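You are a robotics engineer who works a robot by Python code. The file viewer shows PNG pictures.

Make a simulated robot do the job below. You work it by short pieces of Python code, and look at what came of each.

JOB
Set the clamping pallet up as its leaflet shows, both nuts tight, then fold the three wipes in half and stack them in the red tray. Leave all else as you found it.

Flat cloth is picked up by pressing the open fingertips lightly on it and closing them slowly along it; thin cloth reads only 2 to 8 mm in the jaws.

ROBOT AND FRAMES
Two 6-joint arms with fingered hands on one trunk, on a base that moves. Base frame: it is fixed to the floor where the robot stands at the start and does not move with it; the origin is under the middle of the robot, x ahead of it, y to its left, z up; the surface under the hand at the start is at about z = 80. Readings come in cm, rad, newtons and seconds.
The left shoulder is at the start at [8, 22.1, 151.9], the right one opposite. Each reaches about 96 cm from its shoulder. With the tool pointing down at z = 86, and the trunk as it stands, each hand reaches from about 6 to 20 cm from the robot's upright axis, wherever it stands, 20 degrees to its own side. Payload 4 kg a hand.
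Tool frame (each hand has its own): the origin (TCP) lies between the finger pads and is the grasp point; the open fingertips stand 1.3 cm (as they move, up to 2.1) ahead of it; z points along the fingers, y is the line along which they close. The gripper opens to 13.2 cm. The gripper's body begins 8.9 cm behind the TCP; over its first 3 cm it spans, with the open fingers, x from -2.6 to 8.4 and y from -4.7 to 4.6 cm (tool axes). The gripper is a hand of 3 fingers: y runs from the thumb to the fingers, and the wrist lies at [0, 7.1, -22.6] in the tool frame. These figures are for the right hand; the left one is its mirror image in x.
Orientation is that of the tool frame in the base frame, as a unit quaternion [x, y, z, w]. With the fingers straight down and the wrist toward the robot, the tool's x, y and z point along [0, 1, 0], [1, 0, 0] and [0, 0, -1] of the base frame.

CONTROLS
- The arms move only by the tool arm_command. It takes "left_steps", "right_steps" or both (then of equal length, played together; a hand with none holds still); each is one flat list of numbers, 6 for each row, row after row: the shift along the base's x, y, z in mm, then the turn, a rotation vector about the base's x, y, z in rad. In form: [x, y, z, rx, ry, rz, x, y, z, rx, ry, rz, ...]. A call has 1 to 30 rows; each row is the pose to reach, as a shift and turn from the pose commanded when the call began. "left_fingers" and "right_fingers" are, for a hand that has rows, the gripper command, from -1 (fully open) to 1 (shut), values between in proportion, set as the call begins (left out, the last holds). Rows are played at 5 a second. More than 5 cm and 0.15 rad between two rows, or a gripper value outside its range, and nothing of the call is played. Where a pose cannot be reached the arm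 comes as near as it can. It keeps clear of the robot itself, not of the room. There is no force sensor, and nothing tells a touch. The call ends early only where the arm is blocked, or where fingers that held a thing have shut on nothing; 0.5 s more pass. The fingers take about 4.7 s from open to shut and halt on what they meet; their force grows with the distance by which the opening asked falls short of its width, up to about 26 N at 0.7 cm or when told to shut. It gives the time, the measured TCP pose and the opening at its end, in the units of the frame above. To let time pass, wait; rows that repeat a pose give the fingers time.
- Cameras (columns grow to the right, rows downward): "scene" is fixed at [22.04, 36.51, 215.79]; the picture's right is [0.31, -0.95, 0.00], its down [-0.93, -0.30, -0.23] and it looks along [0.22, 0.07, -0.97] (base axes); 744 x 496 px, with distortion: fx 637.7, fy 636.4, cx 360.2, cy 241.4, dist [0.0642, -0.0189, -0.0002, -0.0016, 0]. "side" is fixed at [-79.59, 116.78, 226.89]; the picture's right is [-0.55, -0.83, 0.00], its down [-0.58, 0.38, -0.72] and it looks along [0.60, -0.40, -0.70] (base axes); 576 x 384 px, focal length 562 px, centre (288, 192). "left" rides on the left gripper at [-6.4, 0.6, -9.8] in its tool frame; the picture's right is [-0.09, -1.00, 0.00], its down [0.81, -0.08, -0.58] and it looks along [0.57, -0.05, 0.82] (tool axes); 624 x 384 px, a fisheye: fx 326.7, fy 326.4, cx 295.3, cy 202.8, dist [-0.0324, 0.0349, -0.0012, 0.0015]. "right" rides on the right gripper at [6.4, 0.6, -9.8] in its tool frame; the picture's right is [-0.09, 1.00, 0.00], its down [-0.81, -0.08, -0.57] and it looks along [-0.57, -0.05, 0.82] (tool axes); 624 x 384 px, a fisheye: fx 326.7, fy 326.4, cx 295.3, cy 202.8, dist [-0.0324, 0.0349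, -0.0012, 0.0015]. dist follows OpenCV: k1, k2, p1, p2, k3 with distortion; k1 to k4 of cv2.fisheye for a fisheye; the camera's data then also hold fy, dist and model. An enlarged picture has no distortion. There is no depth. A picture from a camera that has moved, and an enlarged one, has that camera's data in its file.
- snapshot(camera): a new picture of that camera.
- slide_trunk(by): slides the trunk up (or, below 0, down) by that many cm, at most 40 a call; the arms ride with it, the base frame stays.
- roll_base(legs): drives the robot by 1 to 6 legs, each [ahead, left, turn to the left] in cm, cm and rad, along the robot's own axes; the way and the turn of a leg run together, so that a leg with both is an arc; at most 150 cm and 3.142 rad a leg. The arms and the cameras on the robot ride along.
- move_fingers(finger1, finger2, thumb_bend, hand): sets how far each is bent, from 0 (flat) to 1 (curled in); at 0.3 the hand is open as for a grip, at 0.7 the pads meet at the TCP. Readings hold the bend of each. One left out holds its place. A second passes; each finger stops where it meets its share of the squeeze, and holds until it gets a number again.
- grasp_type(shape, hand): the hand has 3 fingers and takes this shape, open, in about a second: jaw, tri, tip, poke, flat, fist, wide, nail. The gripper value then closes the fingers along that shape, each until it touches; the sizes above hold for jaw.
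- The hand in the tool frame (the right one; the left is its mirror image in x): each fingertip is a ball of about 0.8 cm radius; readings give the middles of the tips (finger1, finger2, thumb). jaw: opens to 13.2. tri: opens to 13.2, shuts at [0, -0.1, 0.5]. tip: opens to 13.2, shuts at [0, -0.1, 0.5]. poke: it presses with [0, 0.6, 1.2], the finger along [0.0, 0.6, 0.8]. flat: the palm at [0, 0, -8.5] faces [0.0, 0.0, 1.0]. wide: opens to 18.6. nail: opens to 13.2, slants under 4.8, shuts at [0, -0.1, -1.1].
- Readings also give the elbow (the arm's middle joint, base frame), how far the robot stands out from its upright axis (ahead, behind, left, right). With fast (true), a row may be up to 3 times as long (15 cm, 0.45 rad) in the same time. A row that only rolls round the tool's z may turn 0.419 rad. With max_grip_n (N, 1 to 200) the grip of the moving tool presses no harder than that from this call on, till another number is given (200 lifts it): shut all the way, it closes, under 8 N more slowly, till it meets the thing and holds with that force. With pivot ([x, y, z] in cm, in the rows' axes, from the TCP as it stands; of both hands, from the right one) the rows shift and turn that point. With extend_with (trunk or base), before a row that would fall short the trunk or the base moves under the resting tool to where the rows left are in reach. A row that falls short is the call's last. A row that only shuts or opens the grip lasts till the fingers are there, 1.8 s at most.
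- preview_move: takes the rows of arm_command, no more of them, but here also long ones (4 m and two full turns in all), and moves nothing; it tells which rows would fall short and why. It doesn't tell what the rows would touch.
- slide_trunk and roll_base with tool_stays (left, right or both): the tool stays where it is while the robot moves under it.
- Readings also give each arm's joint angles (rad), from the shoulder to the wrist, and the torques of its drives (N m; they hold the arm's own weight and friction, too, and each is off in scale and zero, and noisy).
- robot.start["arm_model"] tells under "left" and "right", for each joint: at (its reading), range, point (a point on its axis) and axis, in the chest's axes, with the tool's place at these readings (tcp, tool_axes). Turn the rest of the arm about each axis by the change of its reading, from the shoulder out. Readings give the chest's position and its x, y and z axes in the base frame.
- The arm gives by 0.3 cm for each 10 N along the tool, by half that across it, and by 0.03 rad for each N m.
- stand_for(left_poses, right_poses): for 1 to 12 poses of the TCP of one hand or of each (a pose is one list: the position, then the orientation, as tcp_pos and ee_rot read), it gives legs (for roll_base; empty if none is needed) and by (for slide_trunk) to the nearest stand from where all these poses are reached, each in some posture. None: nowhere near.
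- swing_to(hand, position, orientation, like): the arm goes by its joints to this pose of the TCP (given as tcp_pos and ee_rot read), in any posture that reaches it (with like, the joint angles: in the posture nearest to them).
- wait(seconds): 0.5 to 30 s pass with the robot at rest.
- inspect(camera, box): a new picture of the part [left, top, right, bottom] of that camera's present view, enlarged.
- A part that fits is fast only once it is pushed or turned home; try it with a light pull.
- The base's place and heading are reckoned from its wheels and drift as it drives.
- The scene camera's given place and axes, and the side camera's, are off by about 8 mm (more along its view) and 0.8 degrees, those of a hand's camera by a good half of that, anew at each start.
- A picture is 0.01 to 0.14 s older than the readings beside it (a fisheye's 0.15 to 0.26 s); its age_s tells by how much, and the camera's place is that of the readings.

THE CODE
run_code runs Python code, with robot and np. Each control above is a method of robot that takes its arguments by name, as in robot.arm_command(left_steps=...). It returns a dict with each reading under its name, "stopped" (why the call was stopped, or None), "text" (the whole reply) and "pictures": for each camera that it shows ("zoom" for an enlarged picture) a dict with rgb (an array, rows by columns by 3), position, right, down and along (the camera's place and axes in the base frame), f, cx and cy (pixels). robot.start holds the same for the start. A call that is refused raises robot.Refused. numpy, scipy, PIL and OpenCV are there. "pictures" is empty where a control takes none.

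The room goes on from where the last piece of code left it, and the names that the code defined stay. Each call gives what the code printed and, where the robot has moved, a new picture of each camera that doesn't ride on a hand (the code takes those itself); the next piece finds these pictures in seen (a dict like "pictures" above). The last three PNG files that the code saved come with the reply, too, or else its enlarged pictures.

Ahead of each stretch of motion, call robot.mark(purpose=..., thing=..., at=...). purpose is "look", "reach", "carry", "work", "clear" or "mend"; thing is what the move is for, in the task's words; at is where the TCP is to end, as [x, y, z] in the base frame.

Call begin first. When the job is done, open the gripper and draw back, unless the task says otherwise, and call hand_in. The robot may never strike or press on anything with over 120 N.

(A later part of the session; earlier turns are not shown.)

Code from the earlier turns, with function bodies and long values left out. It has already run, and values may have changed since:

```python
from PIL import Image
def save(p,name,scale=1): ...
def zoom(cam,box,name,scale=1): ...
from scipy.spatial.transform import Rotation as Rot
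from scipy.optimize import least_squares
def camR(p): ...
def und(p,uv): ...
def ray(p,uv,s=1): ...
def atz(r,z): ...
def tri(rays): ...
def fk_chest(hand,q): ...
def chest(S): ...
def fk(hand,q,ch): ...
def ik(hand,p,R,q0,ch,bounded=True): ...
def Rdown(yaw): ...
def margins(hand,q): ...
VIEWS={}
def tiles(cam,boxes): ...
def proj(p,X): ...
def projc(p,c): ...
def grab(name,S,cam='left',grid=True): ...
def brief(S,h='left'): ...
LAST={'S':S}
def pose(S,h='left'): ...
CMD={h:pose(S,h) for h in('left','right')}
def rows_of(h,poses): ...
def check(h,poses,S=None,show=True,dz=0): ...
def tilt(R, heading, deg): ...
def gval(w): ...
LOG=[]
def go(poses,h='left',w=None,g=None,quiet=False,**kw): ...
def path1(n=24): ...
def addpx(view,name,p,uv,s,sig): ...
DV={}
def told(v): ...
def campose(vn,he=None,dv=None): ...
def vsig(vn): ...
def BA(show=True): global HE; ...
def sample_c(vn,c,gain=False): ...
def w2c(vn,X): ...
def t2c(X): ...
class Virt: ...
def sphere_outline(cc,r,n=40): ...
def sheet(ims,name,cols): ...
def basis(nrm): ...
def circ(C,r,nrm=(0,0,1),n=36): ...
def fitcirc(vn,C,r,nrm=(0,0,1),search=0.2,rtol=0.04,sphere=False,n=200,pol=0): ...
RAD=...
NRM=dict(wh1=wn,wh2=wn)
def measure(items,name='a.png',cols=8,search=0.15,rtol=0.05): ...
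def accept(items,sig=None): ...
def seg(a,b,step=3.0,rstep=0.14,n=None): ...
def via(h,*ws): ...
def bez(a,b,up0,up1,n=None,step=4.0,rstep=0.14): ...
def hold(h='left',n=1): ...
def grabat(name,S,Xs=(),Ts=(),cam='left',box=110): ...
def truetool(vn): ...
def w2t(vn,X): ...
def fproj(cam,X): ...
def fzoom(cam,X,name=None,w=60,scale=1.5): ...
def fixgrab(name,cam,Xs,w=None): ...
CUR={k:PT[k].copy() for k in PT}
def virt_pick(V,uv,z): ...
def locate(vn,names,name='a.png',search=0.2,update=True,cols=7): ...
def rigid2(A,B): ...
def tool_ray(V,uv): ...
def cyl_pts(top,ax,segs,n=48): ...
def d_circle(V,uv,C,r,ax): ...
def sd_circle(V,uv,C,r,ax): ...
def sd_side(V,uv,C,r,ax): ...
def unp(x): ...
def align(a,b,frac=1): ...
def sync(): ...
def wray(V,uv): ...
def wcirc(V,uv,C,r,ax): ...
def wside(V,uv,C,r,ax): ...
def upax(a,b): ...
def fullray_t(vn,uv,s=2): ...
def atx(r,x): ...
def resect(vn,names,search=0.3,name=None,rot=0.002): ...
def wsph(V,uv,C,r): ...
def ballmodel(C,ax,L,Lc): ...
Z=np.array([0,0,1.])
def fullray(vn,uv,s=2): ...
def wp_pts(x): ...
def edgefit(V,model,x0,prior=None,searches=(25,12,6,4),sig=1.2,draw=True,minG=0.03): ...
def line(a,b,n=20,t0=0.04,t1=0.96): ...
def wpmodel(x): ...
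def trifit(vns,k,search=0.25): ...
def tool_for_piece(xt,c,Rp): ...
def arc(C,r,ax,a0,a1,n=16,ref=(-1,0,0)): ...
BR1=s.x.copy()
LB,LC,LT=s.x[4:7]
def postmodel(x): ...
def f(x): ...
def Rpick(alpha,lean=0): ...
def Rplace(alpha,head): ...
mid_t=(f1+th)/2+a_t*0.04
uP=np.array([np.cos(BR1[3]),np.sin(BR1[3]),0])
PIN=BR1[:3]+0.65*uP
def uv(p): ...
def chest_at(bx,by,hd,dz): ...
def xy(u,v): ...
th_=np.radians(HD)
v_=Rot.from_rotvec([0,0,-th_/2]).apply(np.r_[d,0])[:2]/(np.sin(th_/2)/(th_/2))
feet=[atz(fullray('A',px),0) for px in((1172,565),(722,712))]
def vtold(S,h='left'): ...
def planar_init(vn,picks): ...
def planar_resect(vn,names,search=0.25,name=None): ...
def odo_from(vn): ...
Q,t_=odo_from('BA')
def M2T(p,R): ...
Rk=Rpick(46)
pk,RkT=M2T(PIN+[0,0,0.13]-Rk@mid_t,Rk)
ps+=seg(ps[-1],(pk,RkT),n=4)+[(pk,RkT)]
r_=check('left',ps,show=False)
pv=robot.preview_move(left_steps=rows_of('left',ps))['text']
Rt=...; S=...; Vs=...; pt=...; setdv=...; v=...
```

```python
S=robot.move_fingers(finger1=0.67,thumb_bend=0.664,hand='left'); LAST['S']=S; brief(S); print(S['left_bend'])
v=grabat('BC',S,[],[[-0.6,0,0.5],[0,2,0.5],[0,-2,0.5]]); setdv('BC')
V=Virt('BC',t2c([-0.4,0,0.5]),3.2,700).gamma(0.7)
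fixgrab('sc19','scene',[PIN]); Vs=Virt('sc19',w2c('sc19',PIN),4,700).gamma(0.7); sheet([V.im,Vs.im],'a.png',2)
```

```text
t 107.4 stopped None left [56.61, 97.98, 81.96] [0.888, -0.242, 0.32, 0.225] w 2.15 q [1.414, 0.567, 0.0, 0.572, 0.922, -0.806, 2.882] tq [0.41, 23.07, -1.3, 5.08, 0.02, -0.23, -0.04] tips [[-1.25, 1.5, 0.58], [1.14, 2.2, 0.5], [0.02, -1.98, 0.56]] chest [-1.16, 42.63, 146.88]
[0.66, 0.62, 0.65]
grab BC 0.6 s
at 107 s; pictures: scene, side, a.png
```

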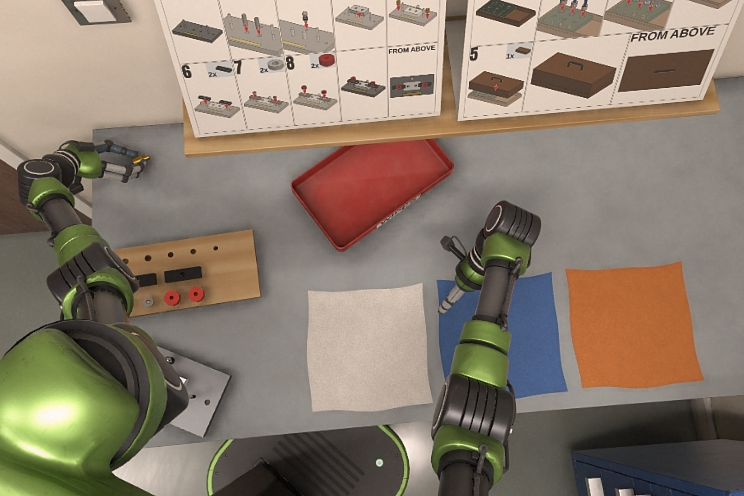

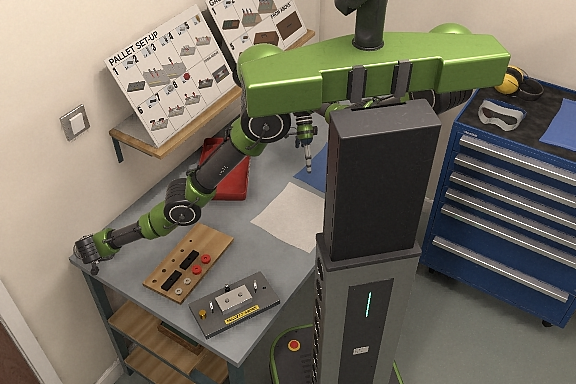

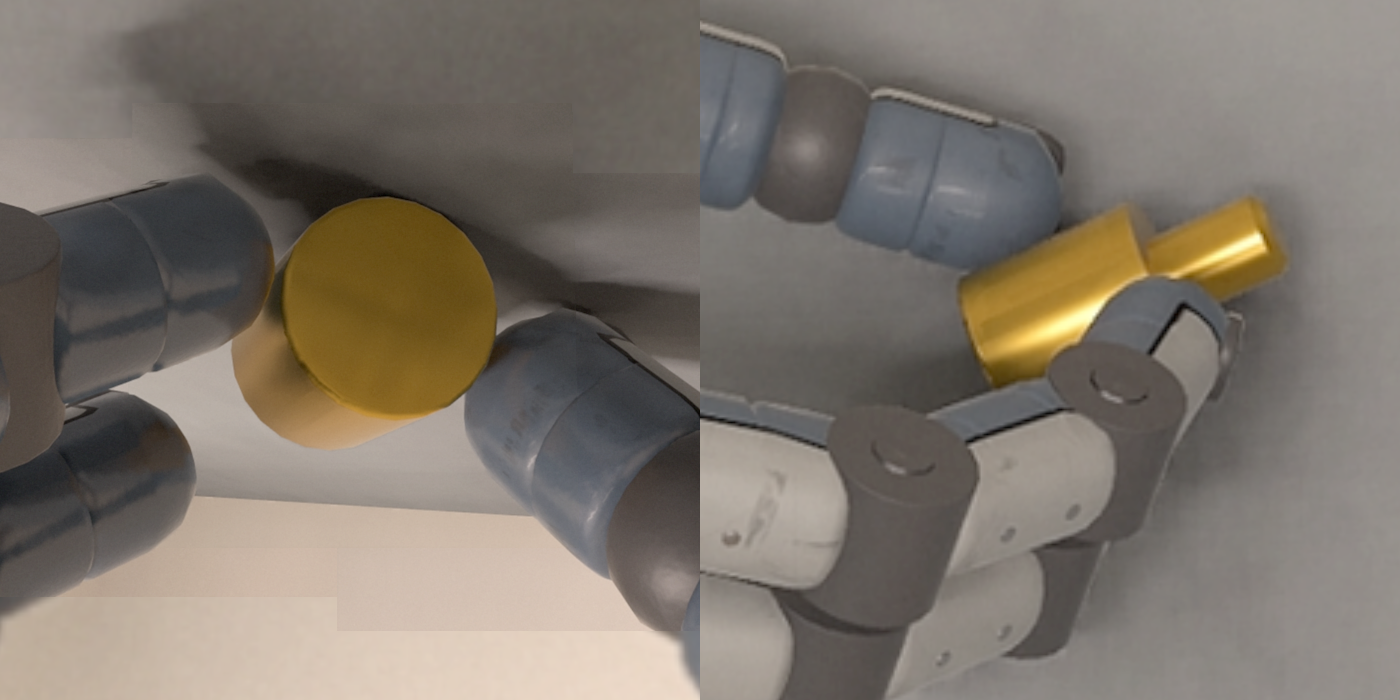

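```python
p=CMD['left'][0]
S=go(hold(n=2)+via('left',(p+[0,0,0.6],RkT,0.3),(p+[0,0,1.5]-0.3*RkT[:,2],RkT,0.5))); print(S['left_bend'])
v=grabat('BD',S,[],[[-0.6,0,0.5],[0,2,0.5],[0,-2,0.5]]); setdv('BD')
V=Virt('BD',t2c([-0.4,0,0.5]),3.2,700).gamma(0.7)
fixgrab('sc20','scene',[PIN]); Vs=Virt('sc20',w2c('sc20',PIN+[0,0,1.5]),4,700).gamma(0.7); sheet([V.im,Vs.im],'a.png',2)
```

```text
t 109.7 stop None pos [56.47 98.03 83.59] dp [ 0.123  0.128 -0.057] dR [ 0.001 -0.004  0.004] w 1.78 chestz 146.88
   q [1.417, 0.518, 0.0, 0.712, 0.855, -0.869, 2.978] tq [1.05, 26.8, -1.35, 6.93, 0.35, -0.06, 0.11] tips [[-1.3, 1.25, 0.56], [1.14, 2.2, 0.5], [-0.09, -1.75, 0.73]]
[0.67, 0.62, 0.67]
grab BD 0.6 s
at 110 s; pictures: scene, side, a.png
```

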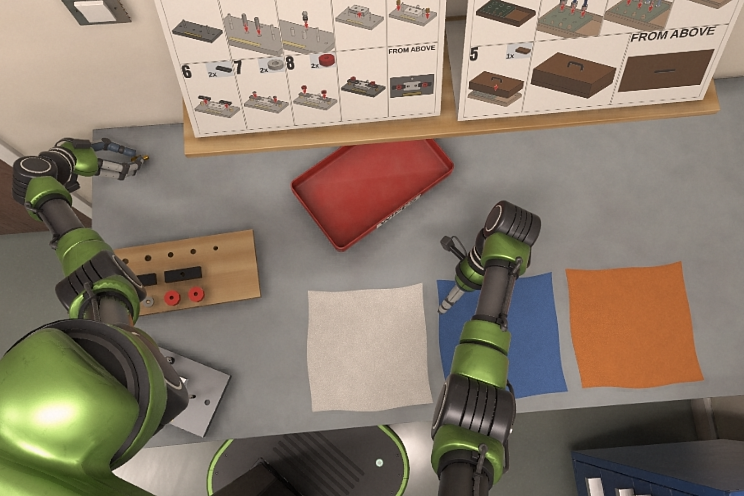

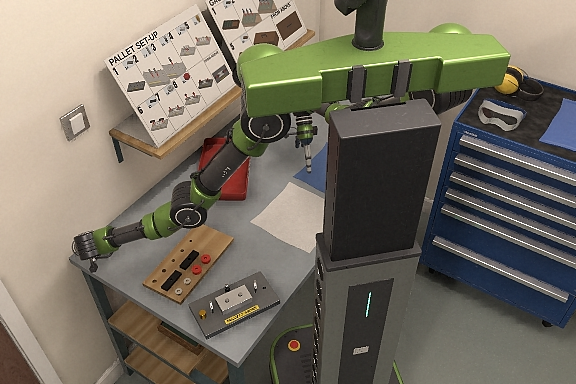

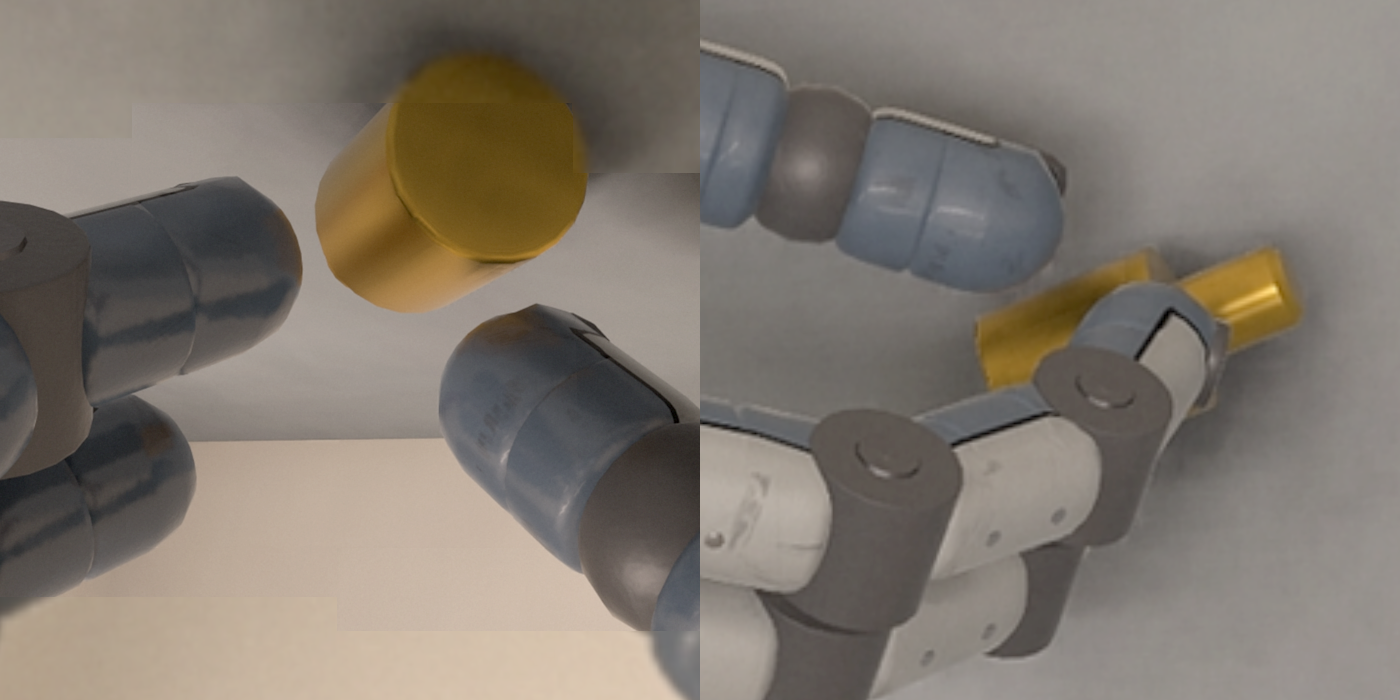

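```python
Vs=Virt('sc20',w2c('sc20',PIN),4,700).gamma(0.7); Vs.dots(w2c('sc20',np.vstack([circ(BR1[:3],.98,uP),circ(BR1[:3]+LB*uP,.98,uP),circ(BR1[:3]+LC*uP,.48,uP)]))); Image.fromarray(Vs.im).save('b.png')
C,r,im=fitcirc('BD',BR1[:3],0.97,-uP,search=0.4); d=C-BR1[:3]; print('top face shift: side',d@np.cross(Z,uP),'up',d[2],r)
```

```text
top face shift: side 0.40891302496151105 up 0.11068999543729774 0.9365511558886973
at 110 s; pictures: b.png
```

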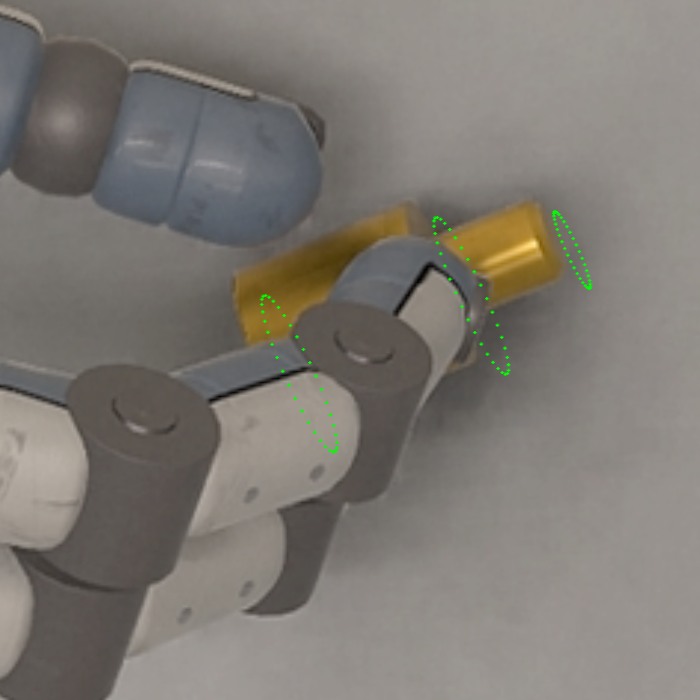

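```python
v=grabat('BE',S,[BR1[:3]],[[-0.6,0,0.5],[0,2,0.5],[0,-2,0.5]]); setdv('BE')
fixgrab('sc21','scene',[PIN]); fixgrab('sd21','side',[PIN])
Vs=Virt('sc21',w2c('sc21',PIN),3,700).gamma(0.7); V=Virt('BE',w2c('BE',PIN),3,700).gamma(0.7); sheet([Vs.im,V.im],'a.png',2)
C,r,im=fitcirc('BE',BR1[:3]+0.35*np.cross(Z,uP),0.96,-uP,search=0.4); d=C-BR1[:3]; print('top face shift: side',d@np.cross(Z,uP),'up',d[2],r)
```

```text
grab BE 0.4 s
top face shift: side 0.5909990719174077 up -0.12942347912031948 0.9996346402889666
at 110 s; pictures: a.png
```

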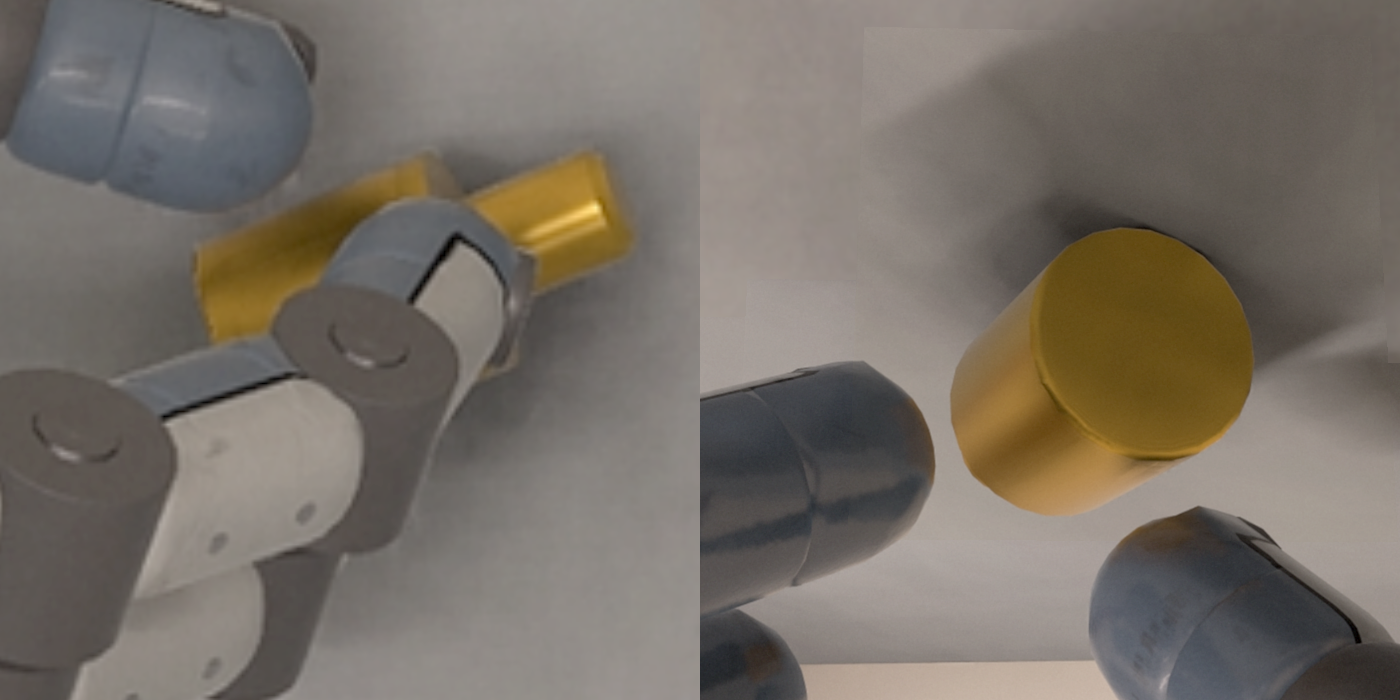

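```python
def Rgrip(alpha,psi,roll,u=None):
    """psi: 0 = post square to the closing line, 19 = square to the thumb/finger-1 line"""
    u=uP if u is None else u
    ps=np.radians(psi); a=np.array([-np.sin(ps),np.cos(ps),0]); zt=np.array([0,0,1.]); s=np.cross(a,zt); al=np.radians(alpha)
    z=np.sin(al)*u-np.cos(al)*Z; sx=np.cos(al)*u+np.sin(al)*Z
    R=np.c_[sx,np.cross(z,sx),z]@np.c_[s,a,zt].T
    return Rot.from_rotvec(u*np.radians(roll)).as_matrix()@R
def cyl_closest(P,a0,a1,r):
    z=np.clip(P[0],a0,a1); rho=np.hypot(P[1],P[2]); k=min(1,r/max(rho,1e-9)); return np.array([z,P[1]*k,P[2]*k])
def simgrip(alpha,psi,along,h0,yf1,yf2,F=12,c=12,T=14,lift=3,verbose=False):
    u=np.array([1.,0,0]); f1=np.array([-1.19,1.6,.5]); tb=np.array([0,-1.8,.42])
    from scipy.optimize import brentq
    roll=brentq(lambda r:(Rgrip(alpha,psi,r,u)@(f1-tb))[2]+0.08,-30,30); R=Rgrip(alpha,psi,roll,u)
    m=R@((f1+tb)/2); t0=np.array([along,0,.985+h0])-m
    pc=np.array([0,0,.985]); Rp=np.eye(3); yt=-1.95; y1=1.8; y2=max(1.8,yf2); dt=0.02; prev=None
    for i in range(int(T/dt)):
        t=i*dt; tt=t0+Z*np.clip((t-lift)*1.0,0,3); y1=max(yf1,y1-dt*.6); y2=max(yf2,y2-dt*.6)
        tips=[(np.array([-1.19,y1,.5]),.8,np.array([0,1.55,-1.5])),(np.array([1.19,y2,.5]),.8,np.array([0,1.55,-1.5])),(np.array([0,yt,.42]),.88,np.array([0,-1.45,-1.65]))]
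        A=np.eye(6)*0.03; com=pc+Rp[:,0]*1.33; b=np.r_[0,0,-.64,0,0,0]; Ft=0; cur=[]
        def add(pt,n,N,v,ct,kn):
            nonlocal A,b
            r=pt-com; J=np.c_[np.eye(3),-np.array([[0,-r[2],r[1]],[r[2],0,-r[0]],[-r[1],r[0],0]])]; C=ct*(np.eye(3)-np.outer(n,n))+kn*dt*1.5*np.outer(n,n)
            A+=J.T@C@J; b+=J.T@(n*N+C@v)
        for j,(tp,r,dd) in enumerate(tips):
            W=tt+R@tp; cur.append(W); v=(W-prev[j])/dt if prev else np.zeros(3)
            for a0,a1,rr in((0,2.18,.985),(2.18,3.6,.485)):
                best=None
                for s in(0,.25,.5,.75,1):
                    P=Rp.T@(W+R@dd*s-pc); q=cyl_closest(P,a0,a1,rr); d=np.linalg.norm(P-q)
                    if best is None or d<best[0]: best=(d,P,q)
                d,P,q=best
                if 1e-6<d<r:
                    n=Rp@(q-P)/d; N=60*(r-d); add(pc+Rp@q,n,N,v,min(c,N*6),60)
                    if j==2: Ft+=N*(R.T@n)[1]
        for a,rr in((0,.985),(2.18,.985),(3.6,.485)):
            ax=Rp[:,0]; dn=-Z+ax*ax[2]; dn/=np.linalg.norm(dn)+1e-9; pt=pc+ax*a+rr*dn
            if pt[2]<0: add(pt,Z,-300*pt[2],np.zeros(3),min(30,-900*pt[2]),300)
        xi=np.linalg.solve(A,b); prev=cur; dR=Rot.from_rotvec(xi[3:]*dt).as_matrix(); Rp=dR@Rp; pc=com+xi[:3]*dt-Rp[:,0]*1.33
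        yt=min(-1.0,yt+dt*np.clip((F-Ft)*0.1,-.6,.6))
    return np.round(R.T@(pc-tt),2),np.round(R.T@Rp[:,0],2),round(float(pc[2]),1),round(float(yt),2),round(roll)
for psi in(19,10,0):
    for along,h0 in((0.57,0.1),(0.57,-0.15),(0.9,-0.15)):
        for yf2 in(2.2,1.5):
            print(psi,along,h0,yf2,*simgrip(46,psi,along,h0,1.45,yf2,T=12))
```

```text
19 0.57 0.1 2.2 [-3.23 -0.82  1.24] [0.39 0.17 0.9 ] 1.6 -1.0 0
19 0.57 0.1 1.5 [-3.23 -0.82  1.24] [0.39 0.17 0.9 ] 1.6 -1.0 0
19 0.57 -0.15 2.2 [ 0.46  0.71 -0.05] [-0.09 -0.    1.  ] 5.1 -1.0 0
19 0.57 -0.15 1.5 [ 0.03  0.37 -0.42] [-0.01 -0.03  1.  ] 5.0 -1.32 0
19 0.9 -0.15 2.2 [ 0.47  0.71 -0.13] [-0.1   0.    0.99] 5.2 -1.0 0
19 0.9 -0.15 1.5 [ 0.02  0.38 -0.8 ] [-0.   -0.03  1.  ] 5.2 -1.32 0
10 0.57 0.1 2.2 [-3.86 -0.96  1.42] [0.63 0.28 0.72] 1.0 -1.0 -6
10 0.57 0.1 1.5 [-3.86 -0.96  1.42] [0.63 0.28 0.72] 1.0 -1.0 -6
10 0.57 -0.15 2.2 [ 0.46  0.71 -0.04] [-0.09 -0.    1.  ] 5.1 -1.0 -6
10 0.57 -0.15 1.5 [ 0.03  0.37 -0.42] [-0.01 -0.03  1.  ] 5.0 -1.32 -6
10 0.9 -0.15 2.2 [ 0.46  0.71 -0.19] [-0.09 -0.    1.  ] 5.2 -1.0 -6
10 0.9 -0.15 1.5 [ 0.03  0.38 -0.77] [-0.   -0.03  1.  ] 5.2 -1.32 -6
0 0.57 0.1 2.2 [-3.88 -0.97  1.34] [0.62 0.28 0.74] 1.0 -1.0 -14
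0 0.57 0.1 1.5 [-3.88 -0.97  1.34] [0.62 0.28 0.74] 1.0 -1.0 -14
0 0.57 -0.15 2.2 [ 0.46  0.71 -0.03] [-0.1 -0.   1. ] 5.1 -1.0 -14
0 0.57 -0.15 1.5 [ 0.03  0.37 -0.4 ] [-0.01 -0.03  1.  ] 5.0 -1.32 -14
0 0.9 -0.15 2.2 [ 0.47  0.7  -0.1 ] [-0.11  0.    0.99] 5.1 -1.0 -14
0 0.9 -0.15 1.5 [ 0.03  0.38 -0.73] [-0.   -0.03  1.  ] 5.2 -1.32 -14
at 110 s; pictures: none, as the robot has not moved
```

```python
S=LAST['S']
for c in ['scene','side','left']:
    r=robot.snapshot(camera=c); save(r['pictures'][c],c+'.png',2 if c!='scene' else 1.5)
```

```text
at 110 s; pictures: scene.png, side.png, left.png
```

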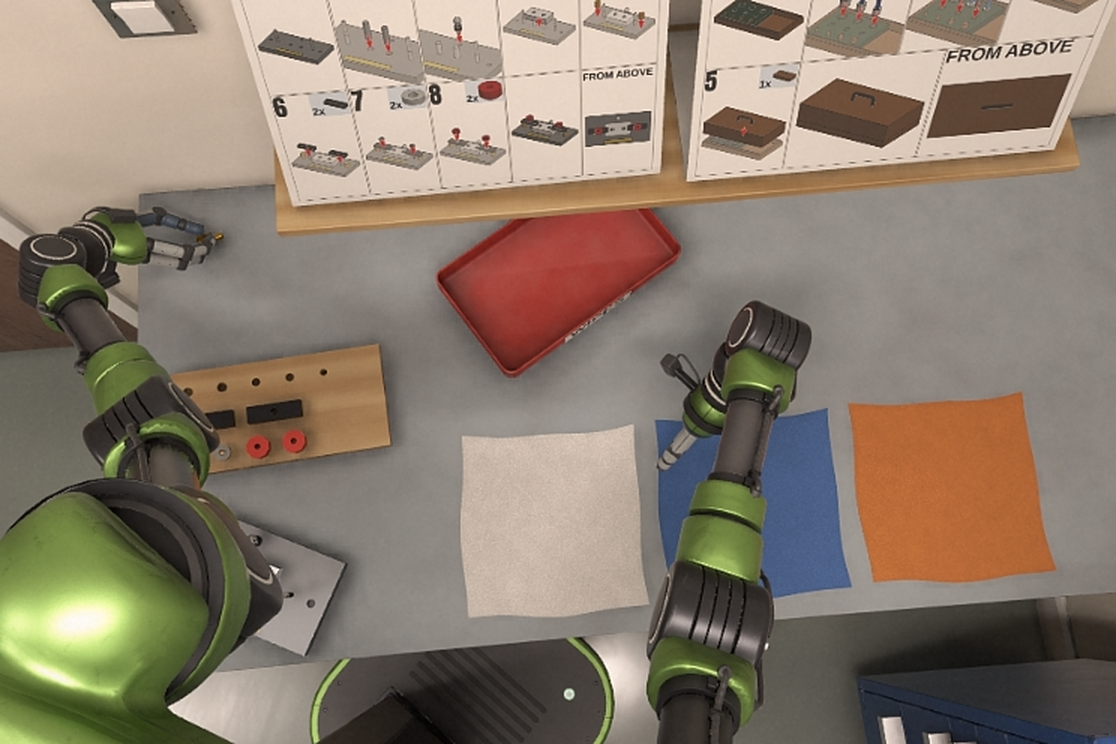

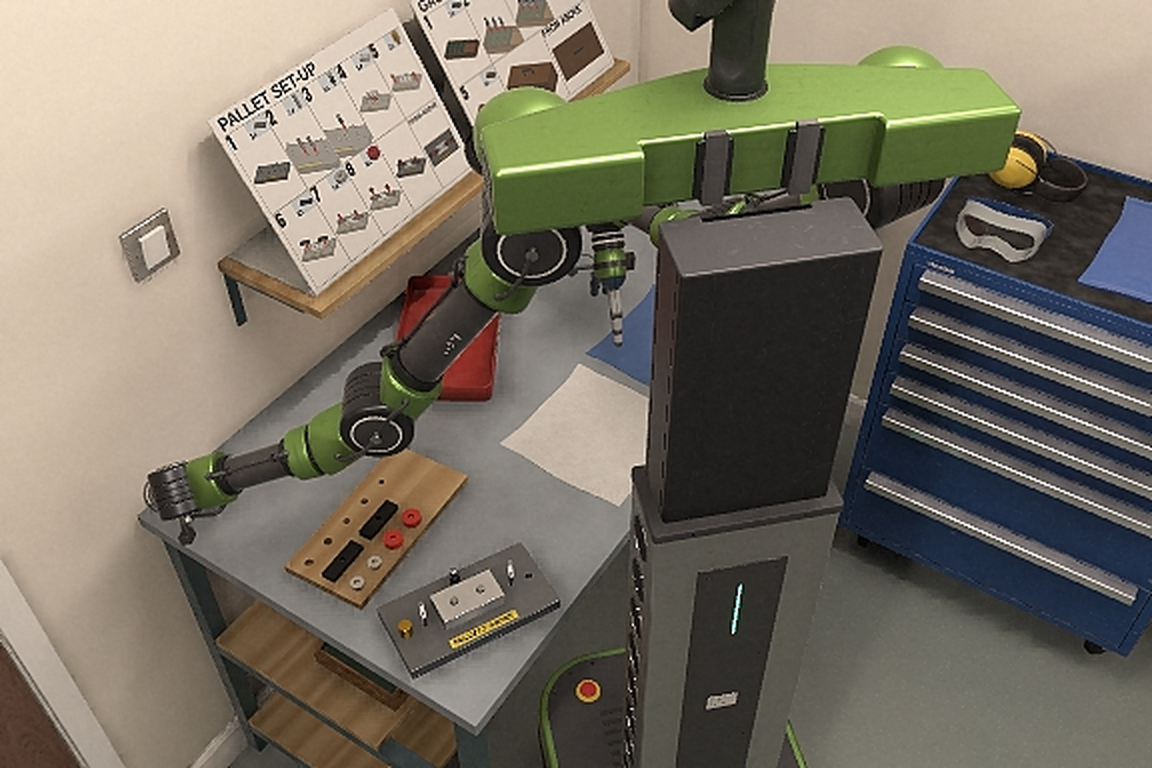

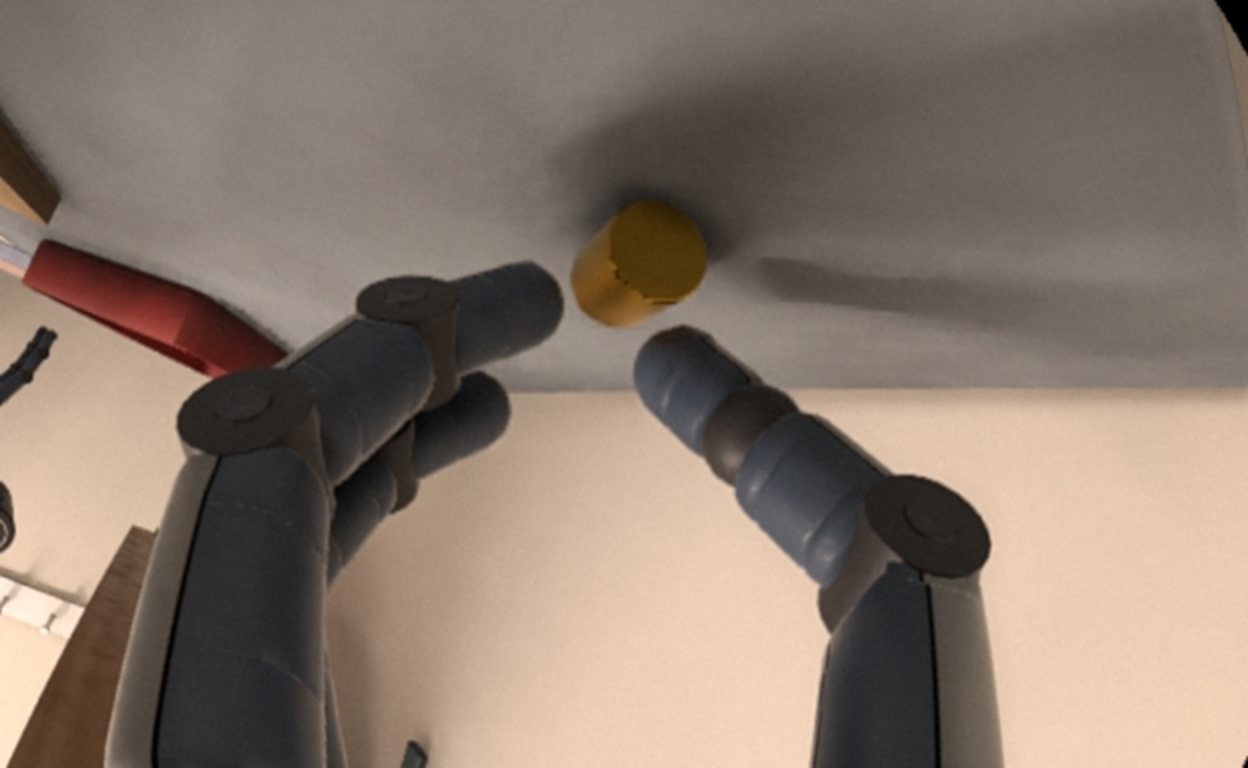

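```python
S=LAST['S']
grabat('BF',S,Xs=[],Ts=[(-1.8,0,1.5),(-1,0,.5)]); setdv('BF')
def lying(vn):
    def m(x):
        C=x[:3]; u=np.array([np.cos(x[3]),np.sin(x[3]),0]); cp=campose(vn)[0]
        e1=np.cross(Z,u); 
        def ring(c,r,a0,a1,n): 
            a=np.radians(np.linspace(a0,a1,n)); return c+r*(np.outer(np.cos(a),Z)+np.outer(np.sin(a),e1))
        d=cp-C; d-=u*(d@u); D=np.linalg.norm(d); a0=np.degrees(np.arctan2(d@e1,d@Z)); da=np.degrees(np.arccos(.985/D))
        out=[ring(C+0.02*u,.985,a0+da-10,a0+360-da+10,30),ring(C+0.02*u,.975,a0-da+15,a0+da-15,16),ring(C+(LB-.02)*u,.985,a0-da+8,a0+da-8,24)]
        for s in(-1,1):
            p=ring(C,.985,a0+s*da,a0+s*da,1)[0]; out.append(line(p,p+LB*u,12,.1,.9))
        return [w2c(vn,a) for a in out]
    return m
x0=np.r_[BR1[:3]-0.22*uP+0.45*np.cross(Z,uP),BR1[3]]
V=Virt('BF',w2c('BF',x0[:3]+uP)[0],0.2); V.gamma(0.6)
x=edgefit(V,lying('BF'),x0,prior=lambda y:[(y[2]-81.06)/0.15]); print(x,np.degrees(x[3]),(x[:3]-BR1[:3])@np.c_[uP,np.cross(Z,uP),Z])
V.im.save('a.png'); BR2=x.copy()
fzoom('scene',x[:3]+uP,'b.png',w=50)
```

```text
grab BF 0.3 s
numpy/_core/fromnumeric.py:3860: RuntimeWarning: Mean of empty slice.
  return _methods._mean(a, axis=axis, dtype=dtype,
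numpy/_core/_methods.py:144: RuntimeWarning: invalid value encountered in scalar divide
  ret = ret.dtype.type(ret / rcount)
edges 0 / 94 median px nan
[55.641 99.262 81.06  -0.847] -48.525210655613115 [-0.22   0.45  -0.001]
Traceback (most recent call last):
  File "code84", line 18, in <module>
    V.im.save('a.png'); BR2=x.copy()
    ^^^^^^^^^
AttributeError: 'numpy.ndarray' object has no attribute 'save'. Did you mean: 'ravel'?
at 110 s; pictures: 579_zoom.png, 580_zoom.png
```

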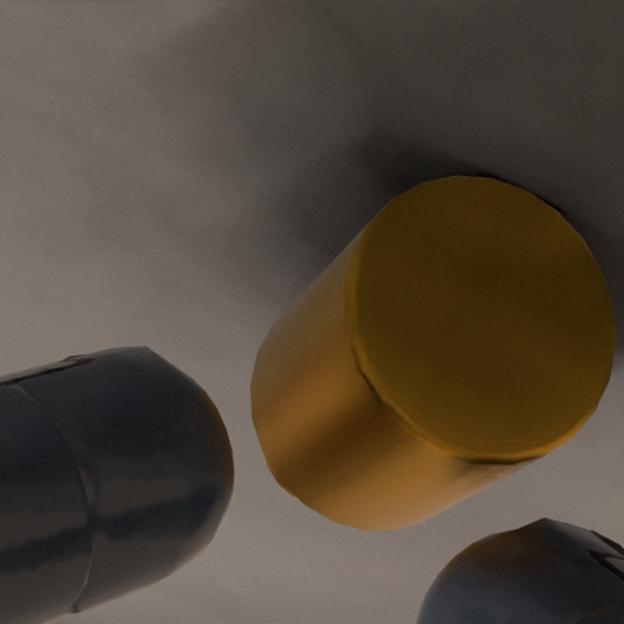

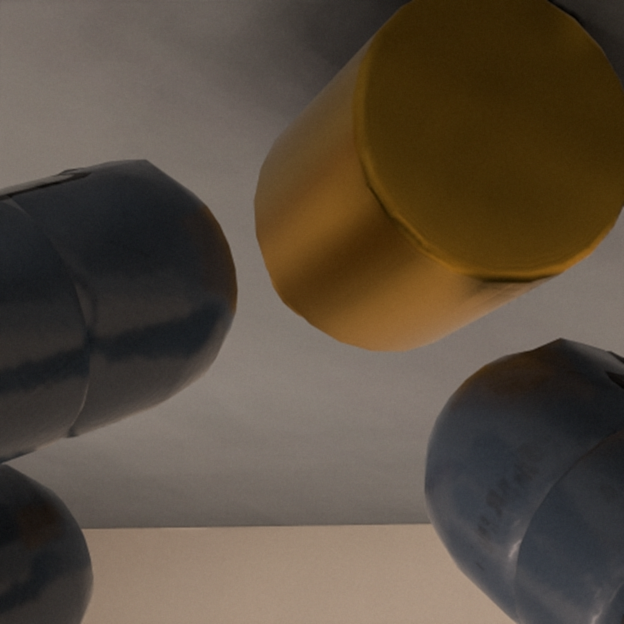

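```python
V=Virt('BF',w2c('BF',x0[:3]+uP)[0],2.2); V.gamma(0.6)
x=edgefit(V,lying('BF'),x0,prior=lambda y:[(y[2]-81.06)/0.15],searches=(40,20,10,5)); print(x,np.degrees(x[3]),(x[:3]-BR1[:3])@np.c_[uP,np.cross(Z,uP),Z])
sheet([V.im],'a.png',1); BR2=x.copy()
fzoom('scene',x[:3]+uP,'b.png',w=50)
```

```text
edges 93 / 94 median px 0.59
[55.644 99.368 81.082 -0.888] -50.88582318192766 [-0.298  0.522  0.021]
at 110 s; pictures: a.png, b.png
```

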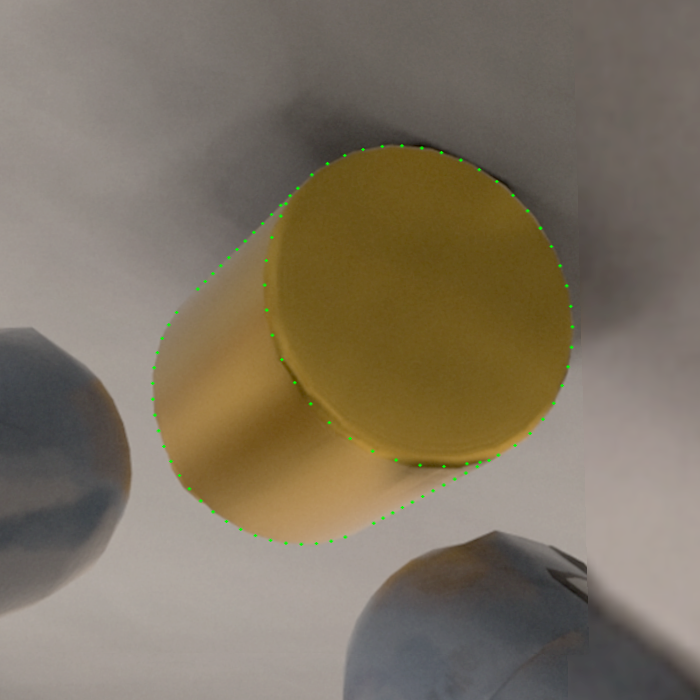

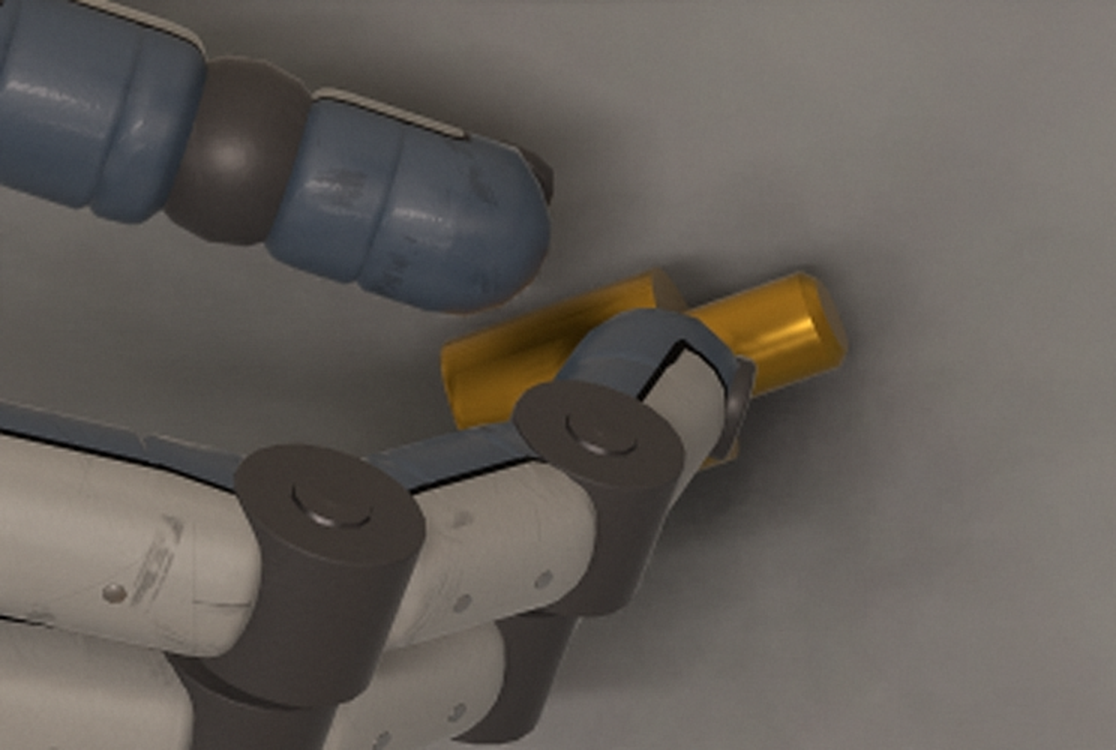

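```python
uP=np.array([np.cos(BR2[3]),np.sin(BR2[3]),0])
for al in (0.7,0.9):
  for h0 in (-0.15,-0.08): print(al,h0,simgrip(46,19,al,h0,1.47,1.47))
Rk=Rgrip(46,19,0); print(Rk, RkT)
pT,RT=told(VIEWS['BF']); off=CMD['left'][0]-pT; offR=CMD['left'][1]@RT.T; print('off',off,Rot.from_matrix(offR).as_rotvec())
axp=BR2[:3]+0.8*uP+np.array([0,0,-0.17]); m_t=np.array([-0.61,-0.2,0.48])
pk2,Rk2=M2T(axp-Rk@m_t,Rk); print(pk2, pT)
for nm,t in dict(f1=(-1.19,2.15,.5),f2=(1.19,2.15,.5),th=(0,-2.28,.42),f1c=(-1.19,1.47,.5),thc=(0,-1.96,.42)).items():
    w=axp+Rk@(np.array(t)-m_t); print(nm,(w-BR2[:3])@np.c_[uP,np.cross(Z,uP),Z],'z',round(w[2],2))
check('left',[(pk2+off,offR@Rk2)])
path=[(pk2+off+[0,0,1.9],offR@Rk2),(pk2+off+[0,0,1.3],offR@Rk2),(pk2+off+[0,0,.7],offR@Rk2),(pk2+off+[0,0,.3],offR@Rk2),(pk2+off+[0,0,.1],offR@Rk2),(pk2+off,offR@Rk2)]
print(robot.preview_move(left_steps=rows_of('left',path))['text'])
```

```text
0.7 -0.15 (array([ 0.  ,  0.37, -0.52]), array([-0.01, -0.03,  1.  ]), 5.0, -1.32, 0)
0.7 -0.08 (array([ 0.  ,  0.36, -0.32]), array([-0.02, -0.03,  1.  ]), 5.0, -1.32, 0)
0.9 -0.15 (array([ 0.  ,  0.36, -0.25]), array([-0.02, -0.03,  1.  ]), 4.8, -1.32, 0)
0.9 -0.08 (array([ 0.  ,  0.36, -0.28]), array([-0.02, -0.03,  1.  ]), 4.9, -1.32, 0)
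[[ 0.667 -0.591  0.454]
 [-0.304 -0.772 -0.558]
 [ 0.68   0.234 -0.695]] [[ 0.68  -0.576  0.454]
 [-0.287 -0.779 -0.558]
 [ 0.675  0.249 -0.694]]
off [-0.068 -0.031  0.056] [ 0.    -0.001 -0.003]
[56.661 98.064 81.707] [56.415 97.932 83.591]
f1 [ 0.965 -2.411 -0.028] z 81.05
f2 [ 2.528 -1.636  1.591] z 82.67
th [ 0.687  2.165 -0.201] z 80.88
f1c [ 0.811 -1.768 -0.187] z 80.89
thc [ 0.759  1.863 -0.126] z 80.96
[56.593 98.033 81.764] [ 1.412  0.638  0.424  0.992 -0.781  2.762] err 0.00 marg 0.24
every row is in reach
left fingertips at the last pose, as now bent (base frame): [[55.4, 97.2, 80.9], [56.4, 95.8, 82.8], [58.0, 99.1, 81.0]]
at 110 s; pictures: scene, side
```

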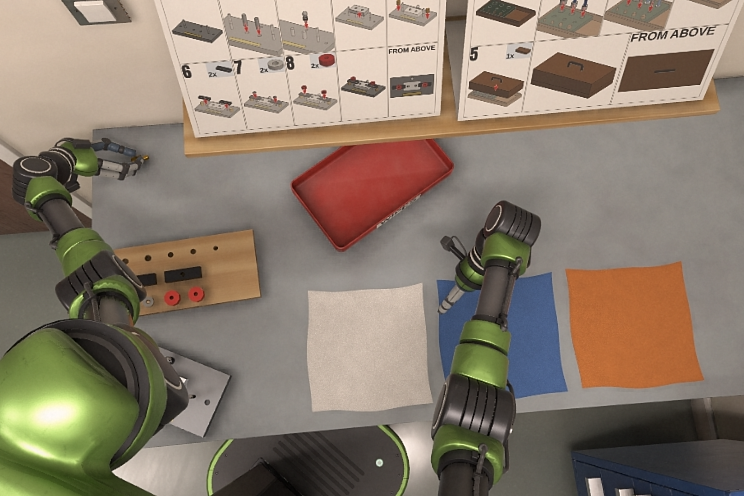

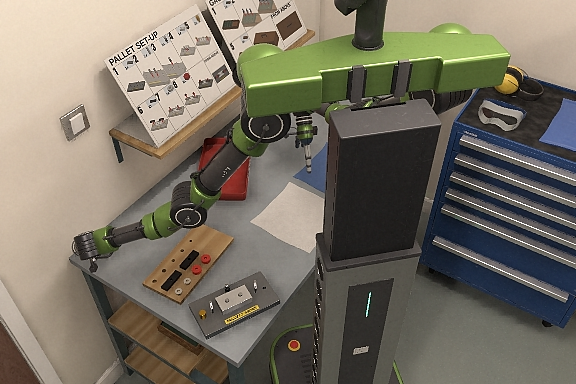

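```python
robot.mark(purpose='mend',thing='fallen brass post',at=[float(a) for a in pk2])
S=go(path,w=2.75,max_grip_n=13)
grabat('BG',S,Ts=[(-0.8,0,.5),(-1,1,.5),(-0.5,-1,.5)]); setdv('BG')
V=Virt('BG',w2c('BG',BR2[:3]+uP)[0],2.6); V.gamma(0.6)
x=edgefit(V,lying('BG'),BR2,prior=lambda y:[(y[2]-81.06)/0.15,(y[3]-BR2[3])/0.05],searches=(30,15,8,5)); print(x,np.degrees(x[3]),(x[:3]-BR2[:3])@np.c_[uP,np.cross(Z,uP),Z])
p,R=truetool('BG')
for t in S['left_fingertips']:
    w=p+R@np.array(t); print((w-x[:3])@np.c_[uP,np.cross(Z,uP),Z],round(w[2],2))
sheet([V.im],'a.png',1); fzoom('scene',x[:3]+uP,'b.png',w=50)
```

```text
t 111.1 stop None pos [56.76 98.24 81.89] dp [0.167 0.207 0.126] dR [ 0.004 -0.005  0.002] w 2.77 chestz 146.89
   q [1.417, 0.613, 0.0, 0.483, 0.977, -0.799, 2.786] tq [1.04, 24.48, -1.39, 4.89, -0.03, -0.08, -0.08] tips [[-1.17, 2.12, 0.6], [1.14, 2.2, 0.5], [-0.03, -2.25, 0.35]]
grab BG 1.6 s
edges 94 / 94 median px 0.47
[55.643 99.342 80.976 -0.887] -50.82339675051092 [ 0.019 -0.017 -0.106]
[ 1.002 -2.285  0.17 ] 81.15
[ 2.467 -1.619  1.831] 82.81
[0.59  2.219 0.117] 81.09
at 111 s; pictures: scene, side, a.png, b.png
```

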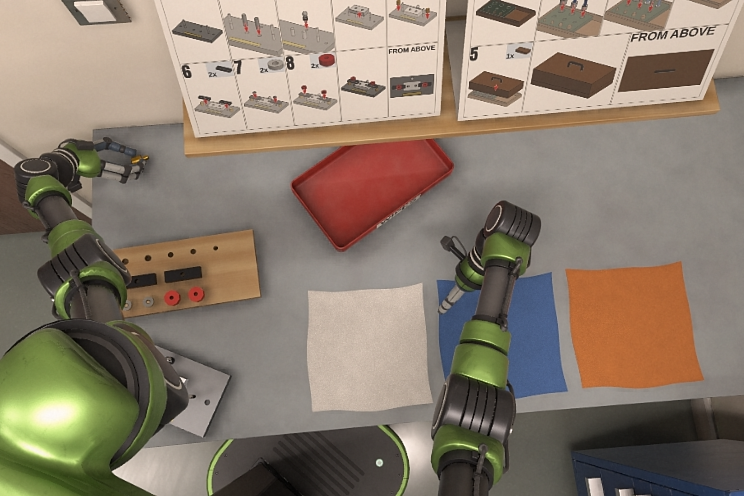

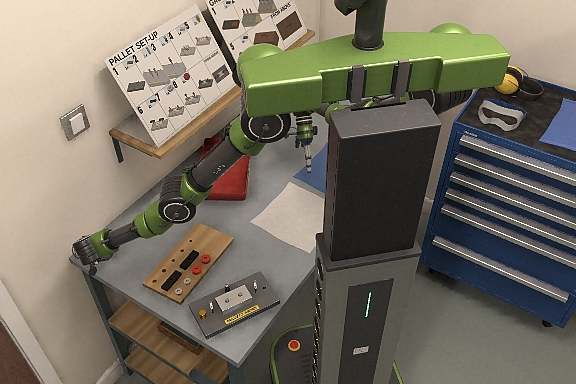

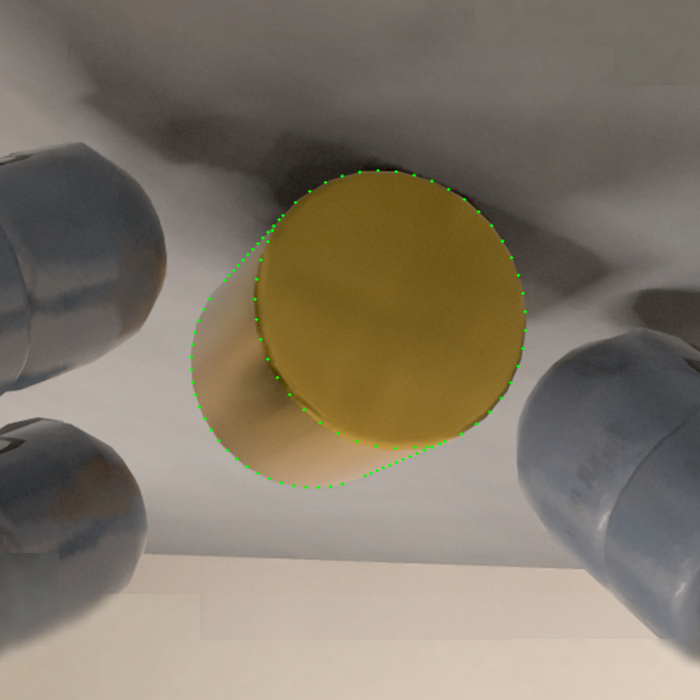

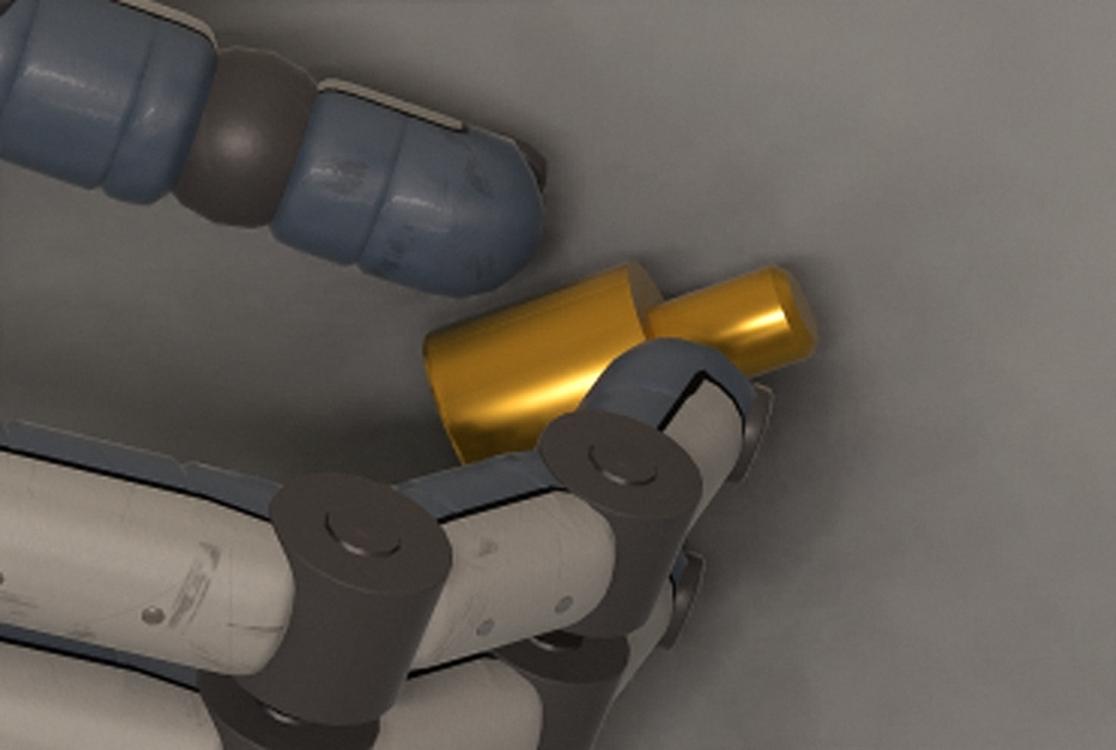

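```python
for h,c,s in LOG[-5:]:
    print(s['time_s'],c[0],np.array(s['left_tcp_pos'])-c[0],s['left_joint torques'],s['left_fingertips'])
grabat('BH',S,Ts=[(-0.8,0,.5),(-1,1,.5),(-0.5,-1,.5),(-.5,-2.6,1)]); setdv('BH'); print(told(VIEWS['BH'])[0],VIEWS['BH']['full'].get('age_s'))
V=Virt('BH',w2c('BH',BR2[:3]+uP)[0],3.6); V.gamma(0.6)
x=edgefit(V,lying('BH'),BR2,prior=lambda y:[(y[2]-81.06)/0.15,(y[3]-BR2[3])/0.05],searches=(20,15,8,5)); print(x,np.degrees(x[3]),(x[:3]-BR2[:3])@np.c_[uP,np.cross(Z,uP),Z])
for t,r in zip(S['left_fingertips'],(.8,.8,.88)): V.dots(sphere_outline(t2c(t)[0],r),(255,0,0))
sheet([V.im],'a.png',1)
```

```text
96.1 [13.849 85.313 83.668] [-0.159 -0.053  0.042] [0.95, 13.63, -1.3, 7.62, 0.26, 0.02, -0.01] [[-1.27, 2.41, 0.49], [1.19, 2.5, 0.52], [-0.06, -2.61, 0.39]]
100.0 [ 13.24  100.449  93.281] [-0.18   0.001  0.049] [0.79, 25.74, -1.4, 7.48, 0.35, -0.03, 0.15] [[-1.21, 2.93, 0.66], [1.16, 2.89, 0.47], [-0.04, -3.06, 0.35]]
106.6 [56.483 97.734 81.939] [0.087 0.246 0.031] [0.38, 22.63, -1.38, 5.6, 0.07, -0.13, 0.02] [[-1.24, 2.19, 0.51], [1.14, 2.2, 0.5], [0.01, -2.32, 0.41]]
109.7 [56.347 97.902 83.647] [ 0.123  0.128 -0.057] [1.05, 26.8, -1.35, 6.93, 0.35, -0.06, 0.11] [[-1.3, 1.25, 0.56], [1.14, 2.2, 0.5], [-0.09, -1.75, 0.73]]
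111.1 [56.593 98.033 81.764] [0.167 0.207 0.126] [1.04, 24.48, -1.39, 4.89, -0.03, -0.08, -0.08] [[-1.17, 2.12, 0.6], [1.14, 2.2, 0.5], [-0.03, -2.25, 0.35]]
grab BH 0.4 s
[56.705 98.122 81.874] 0.162
edges 94 / 94 median px 0.27
[55.644 99.341 80.978 -0.888] -50.854347290317214 [ 0.021 -0.016 -0.104]
at 111 s; pictures: a.png
```

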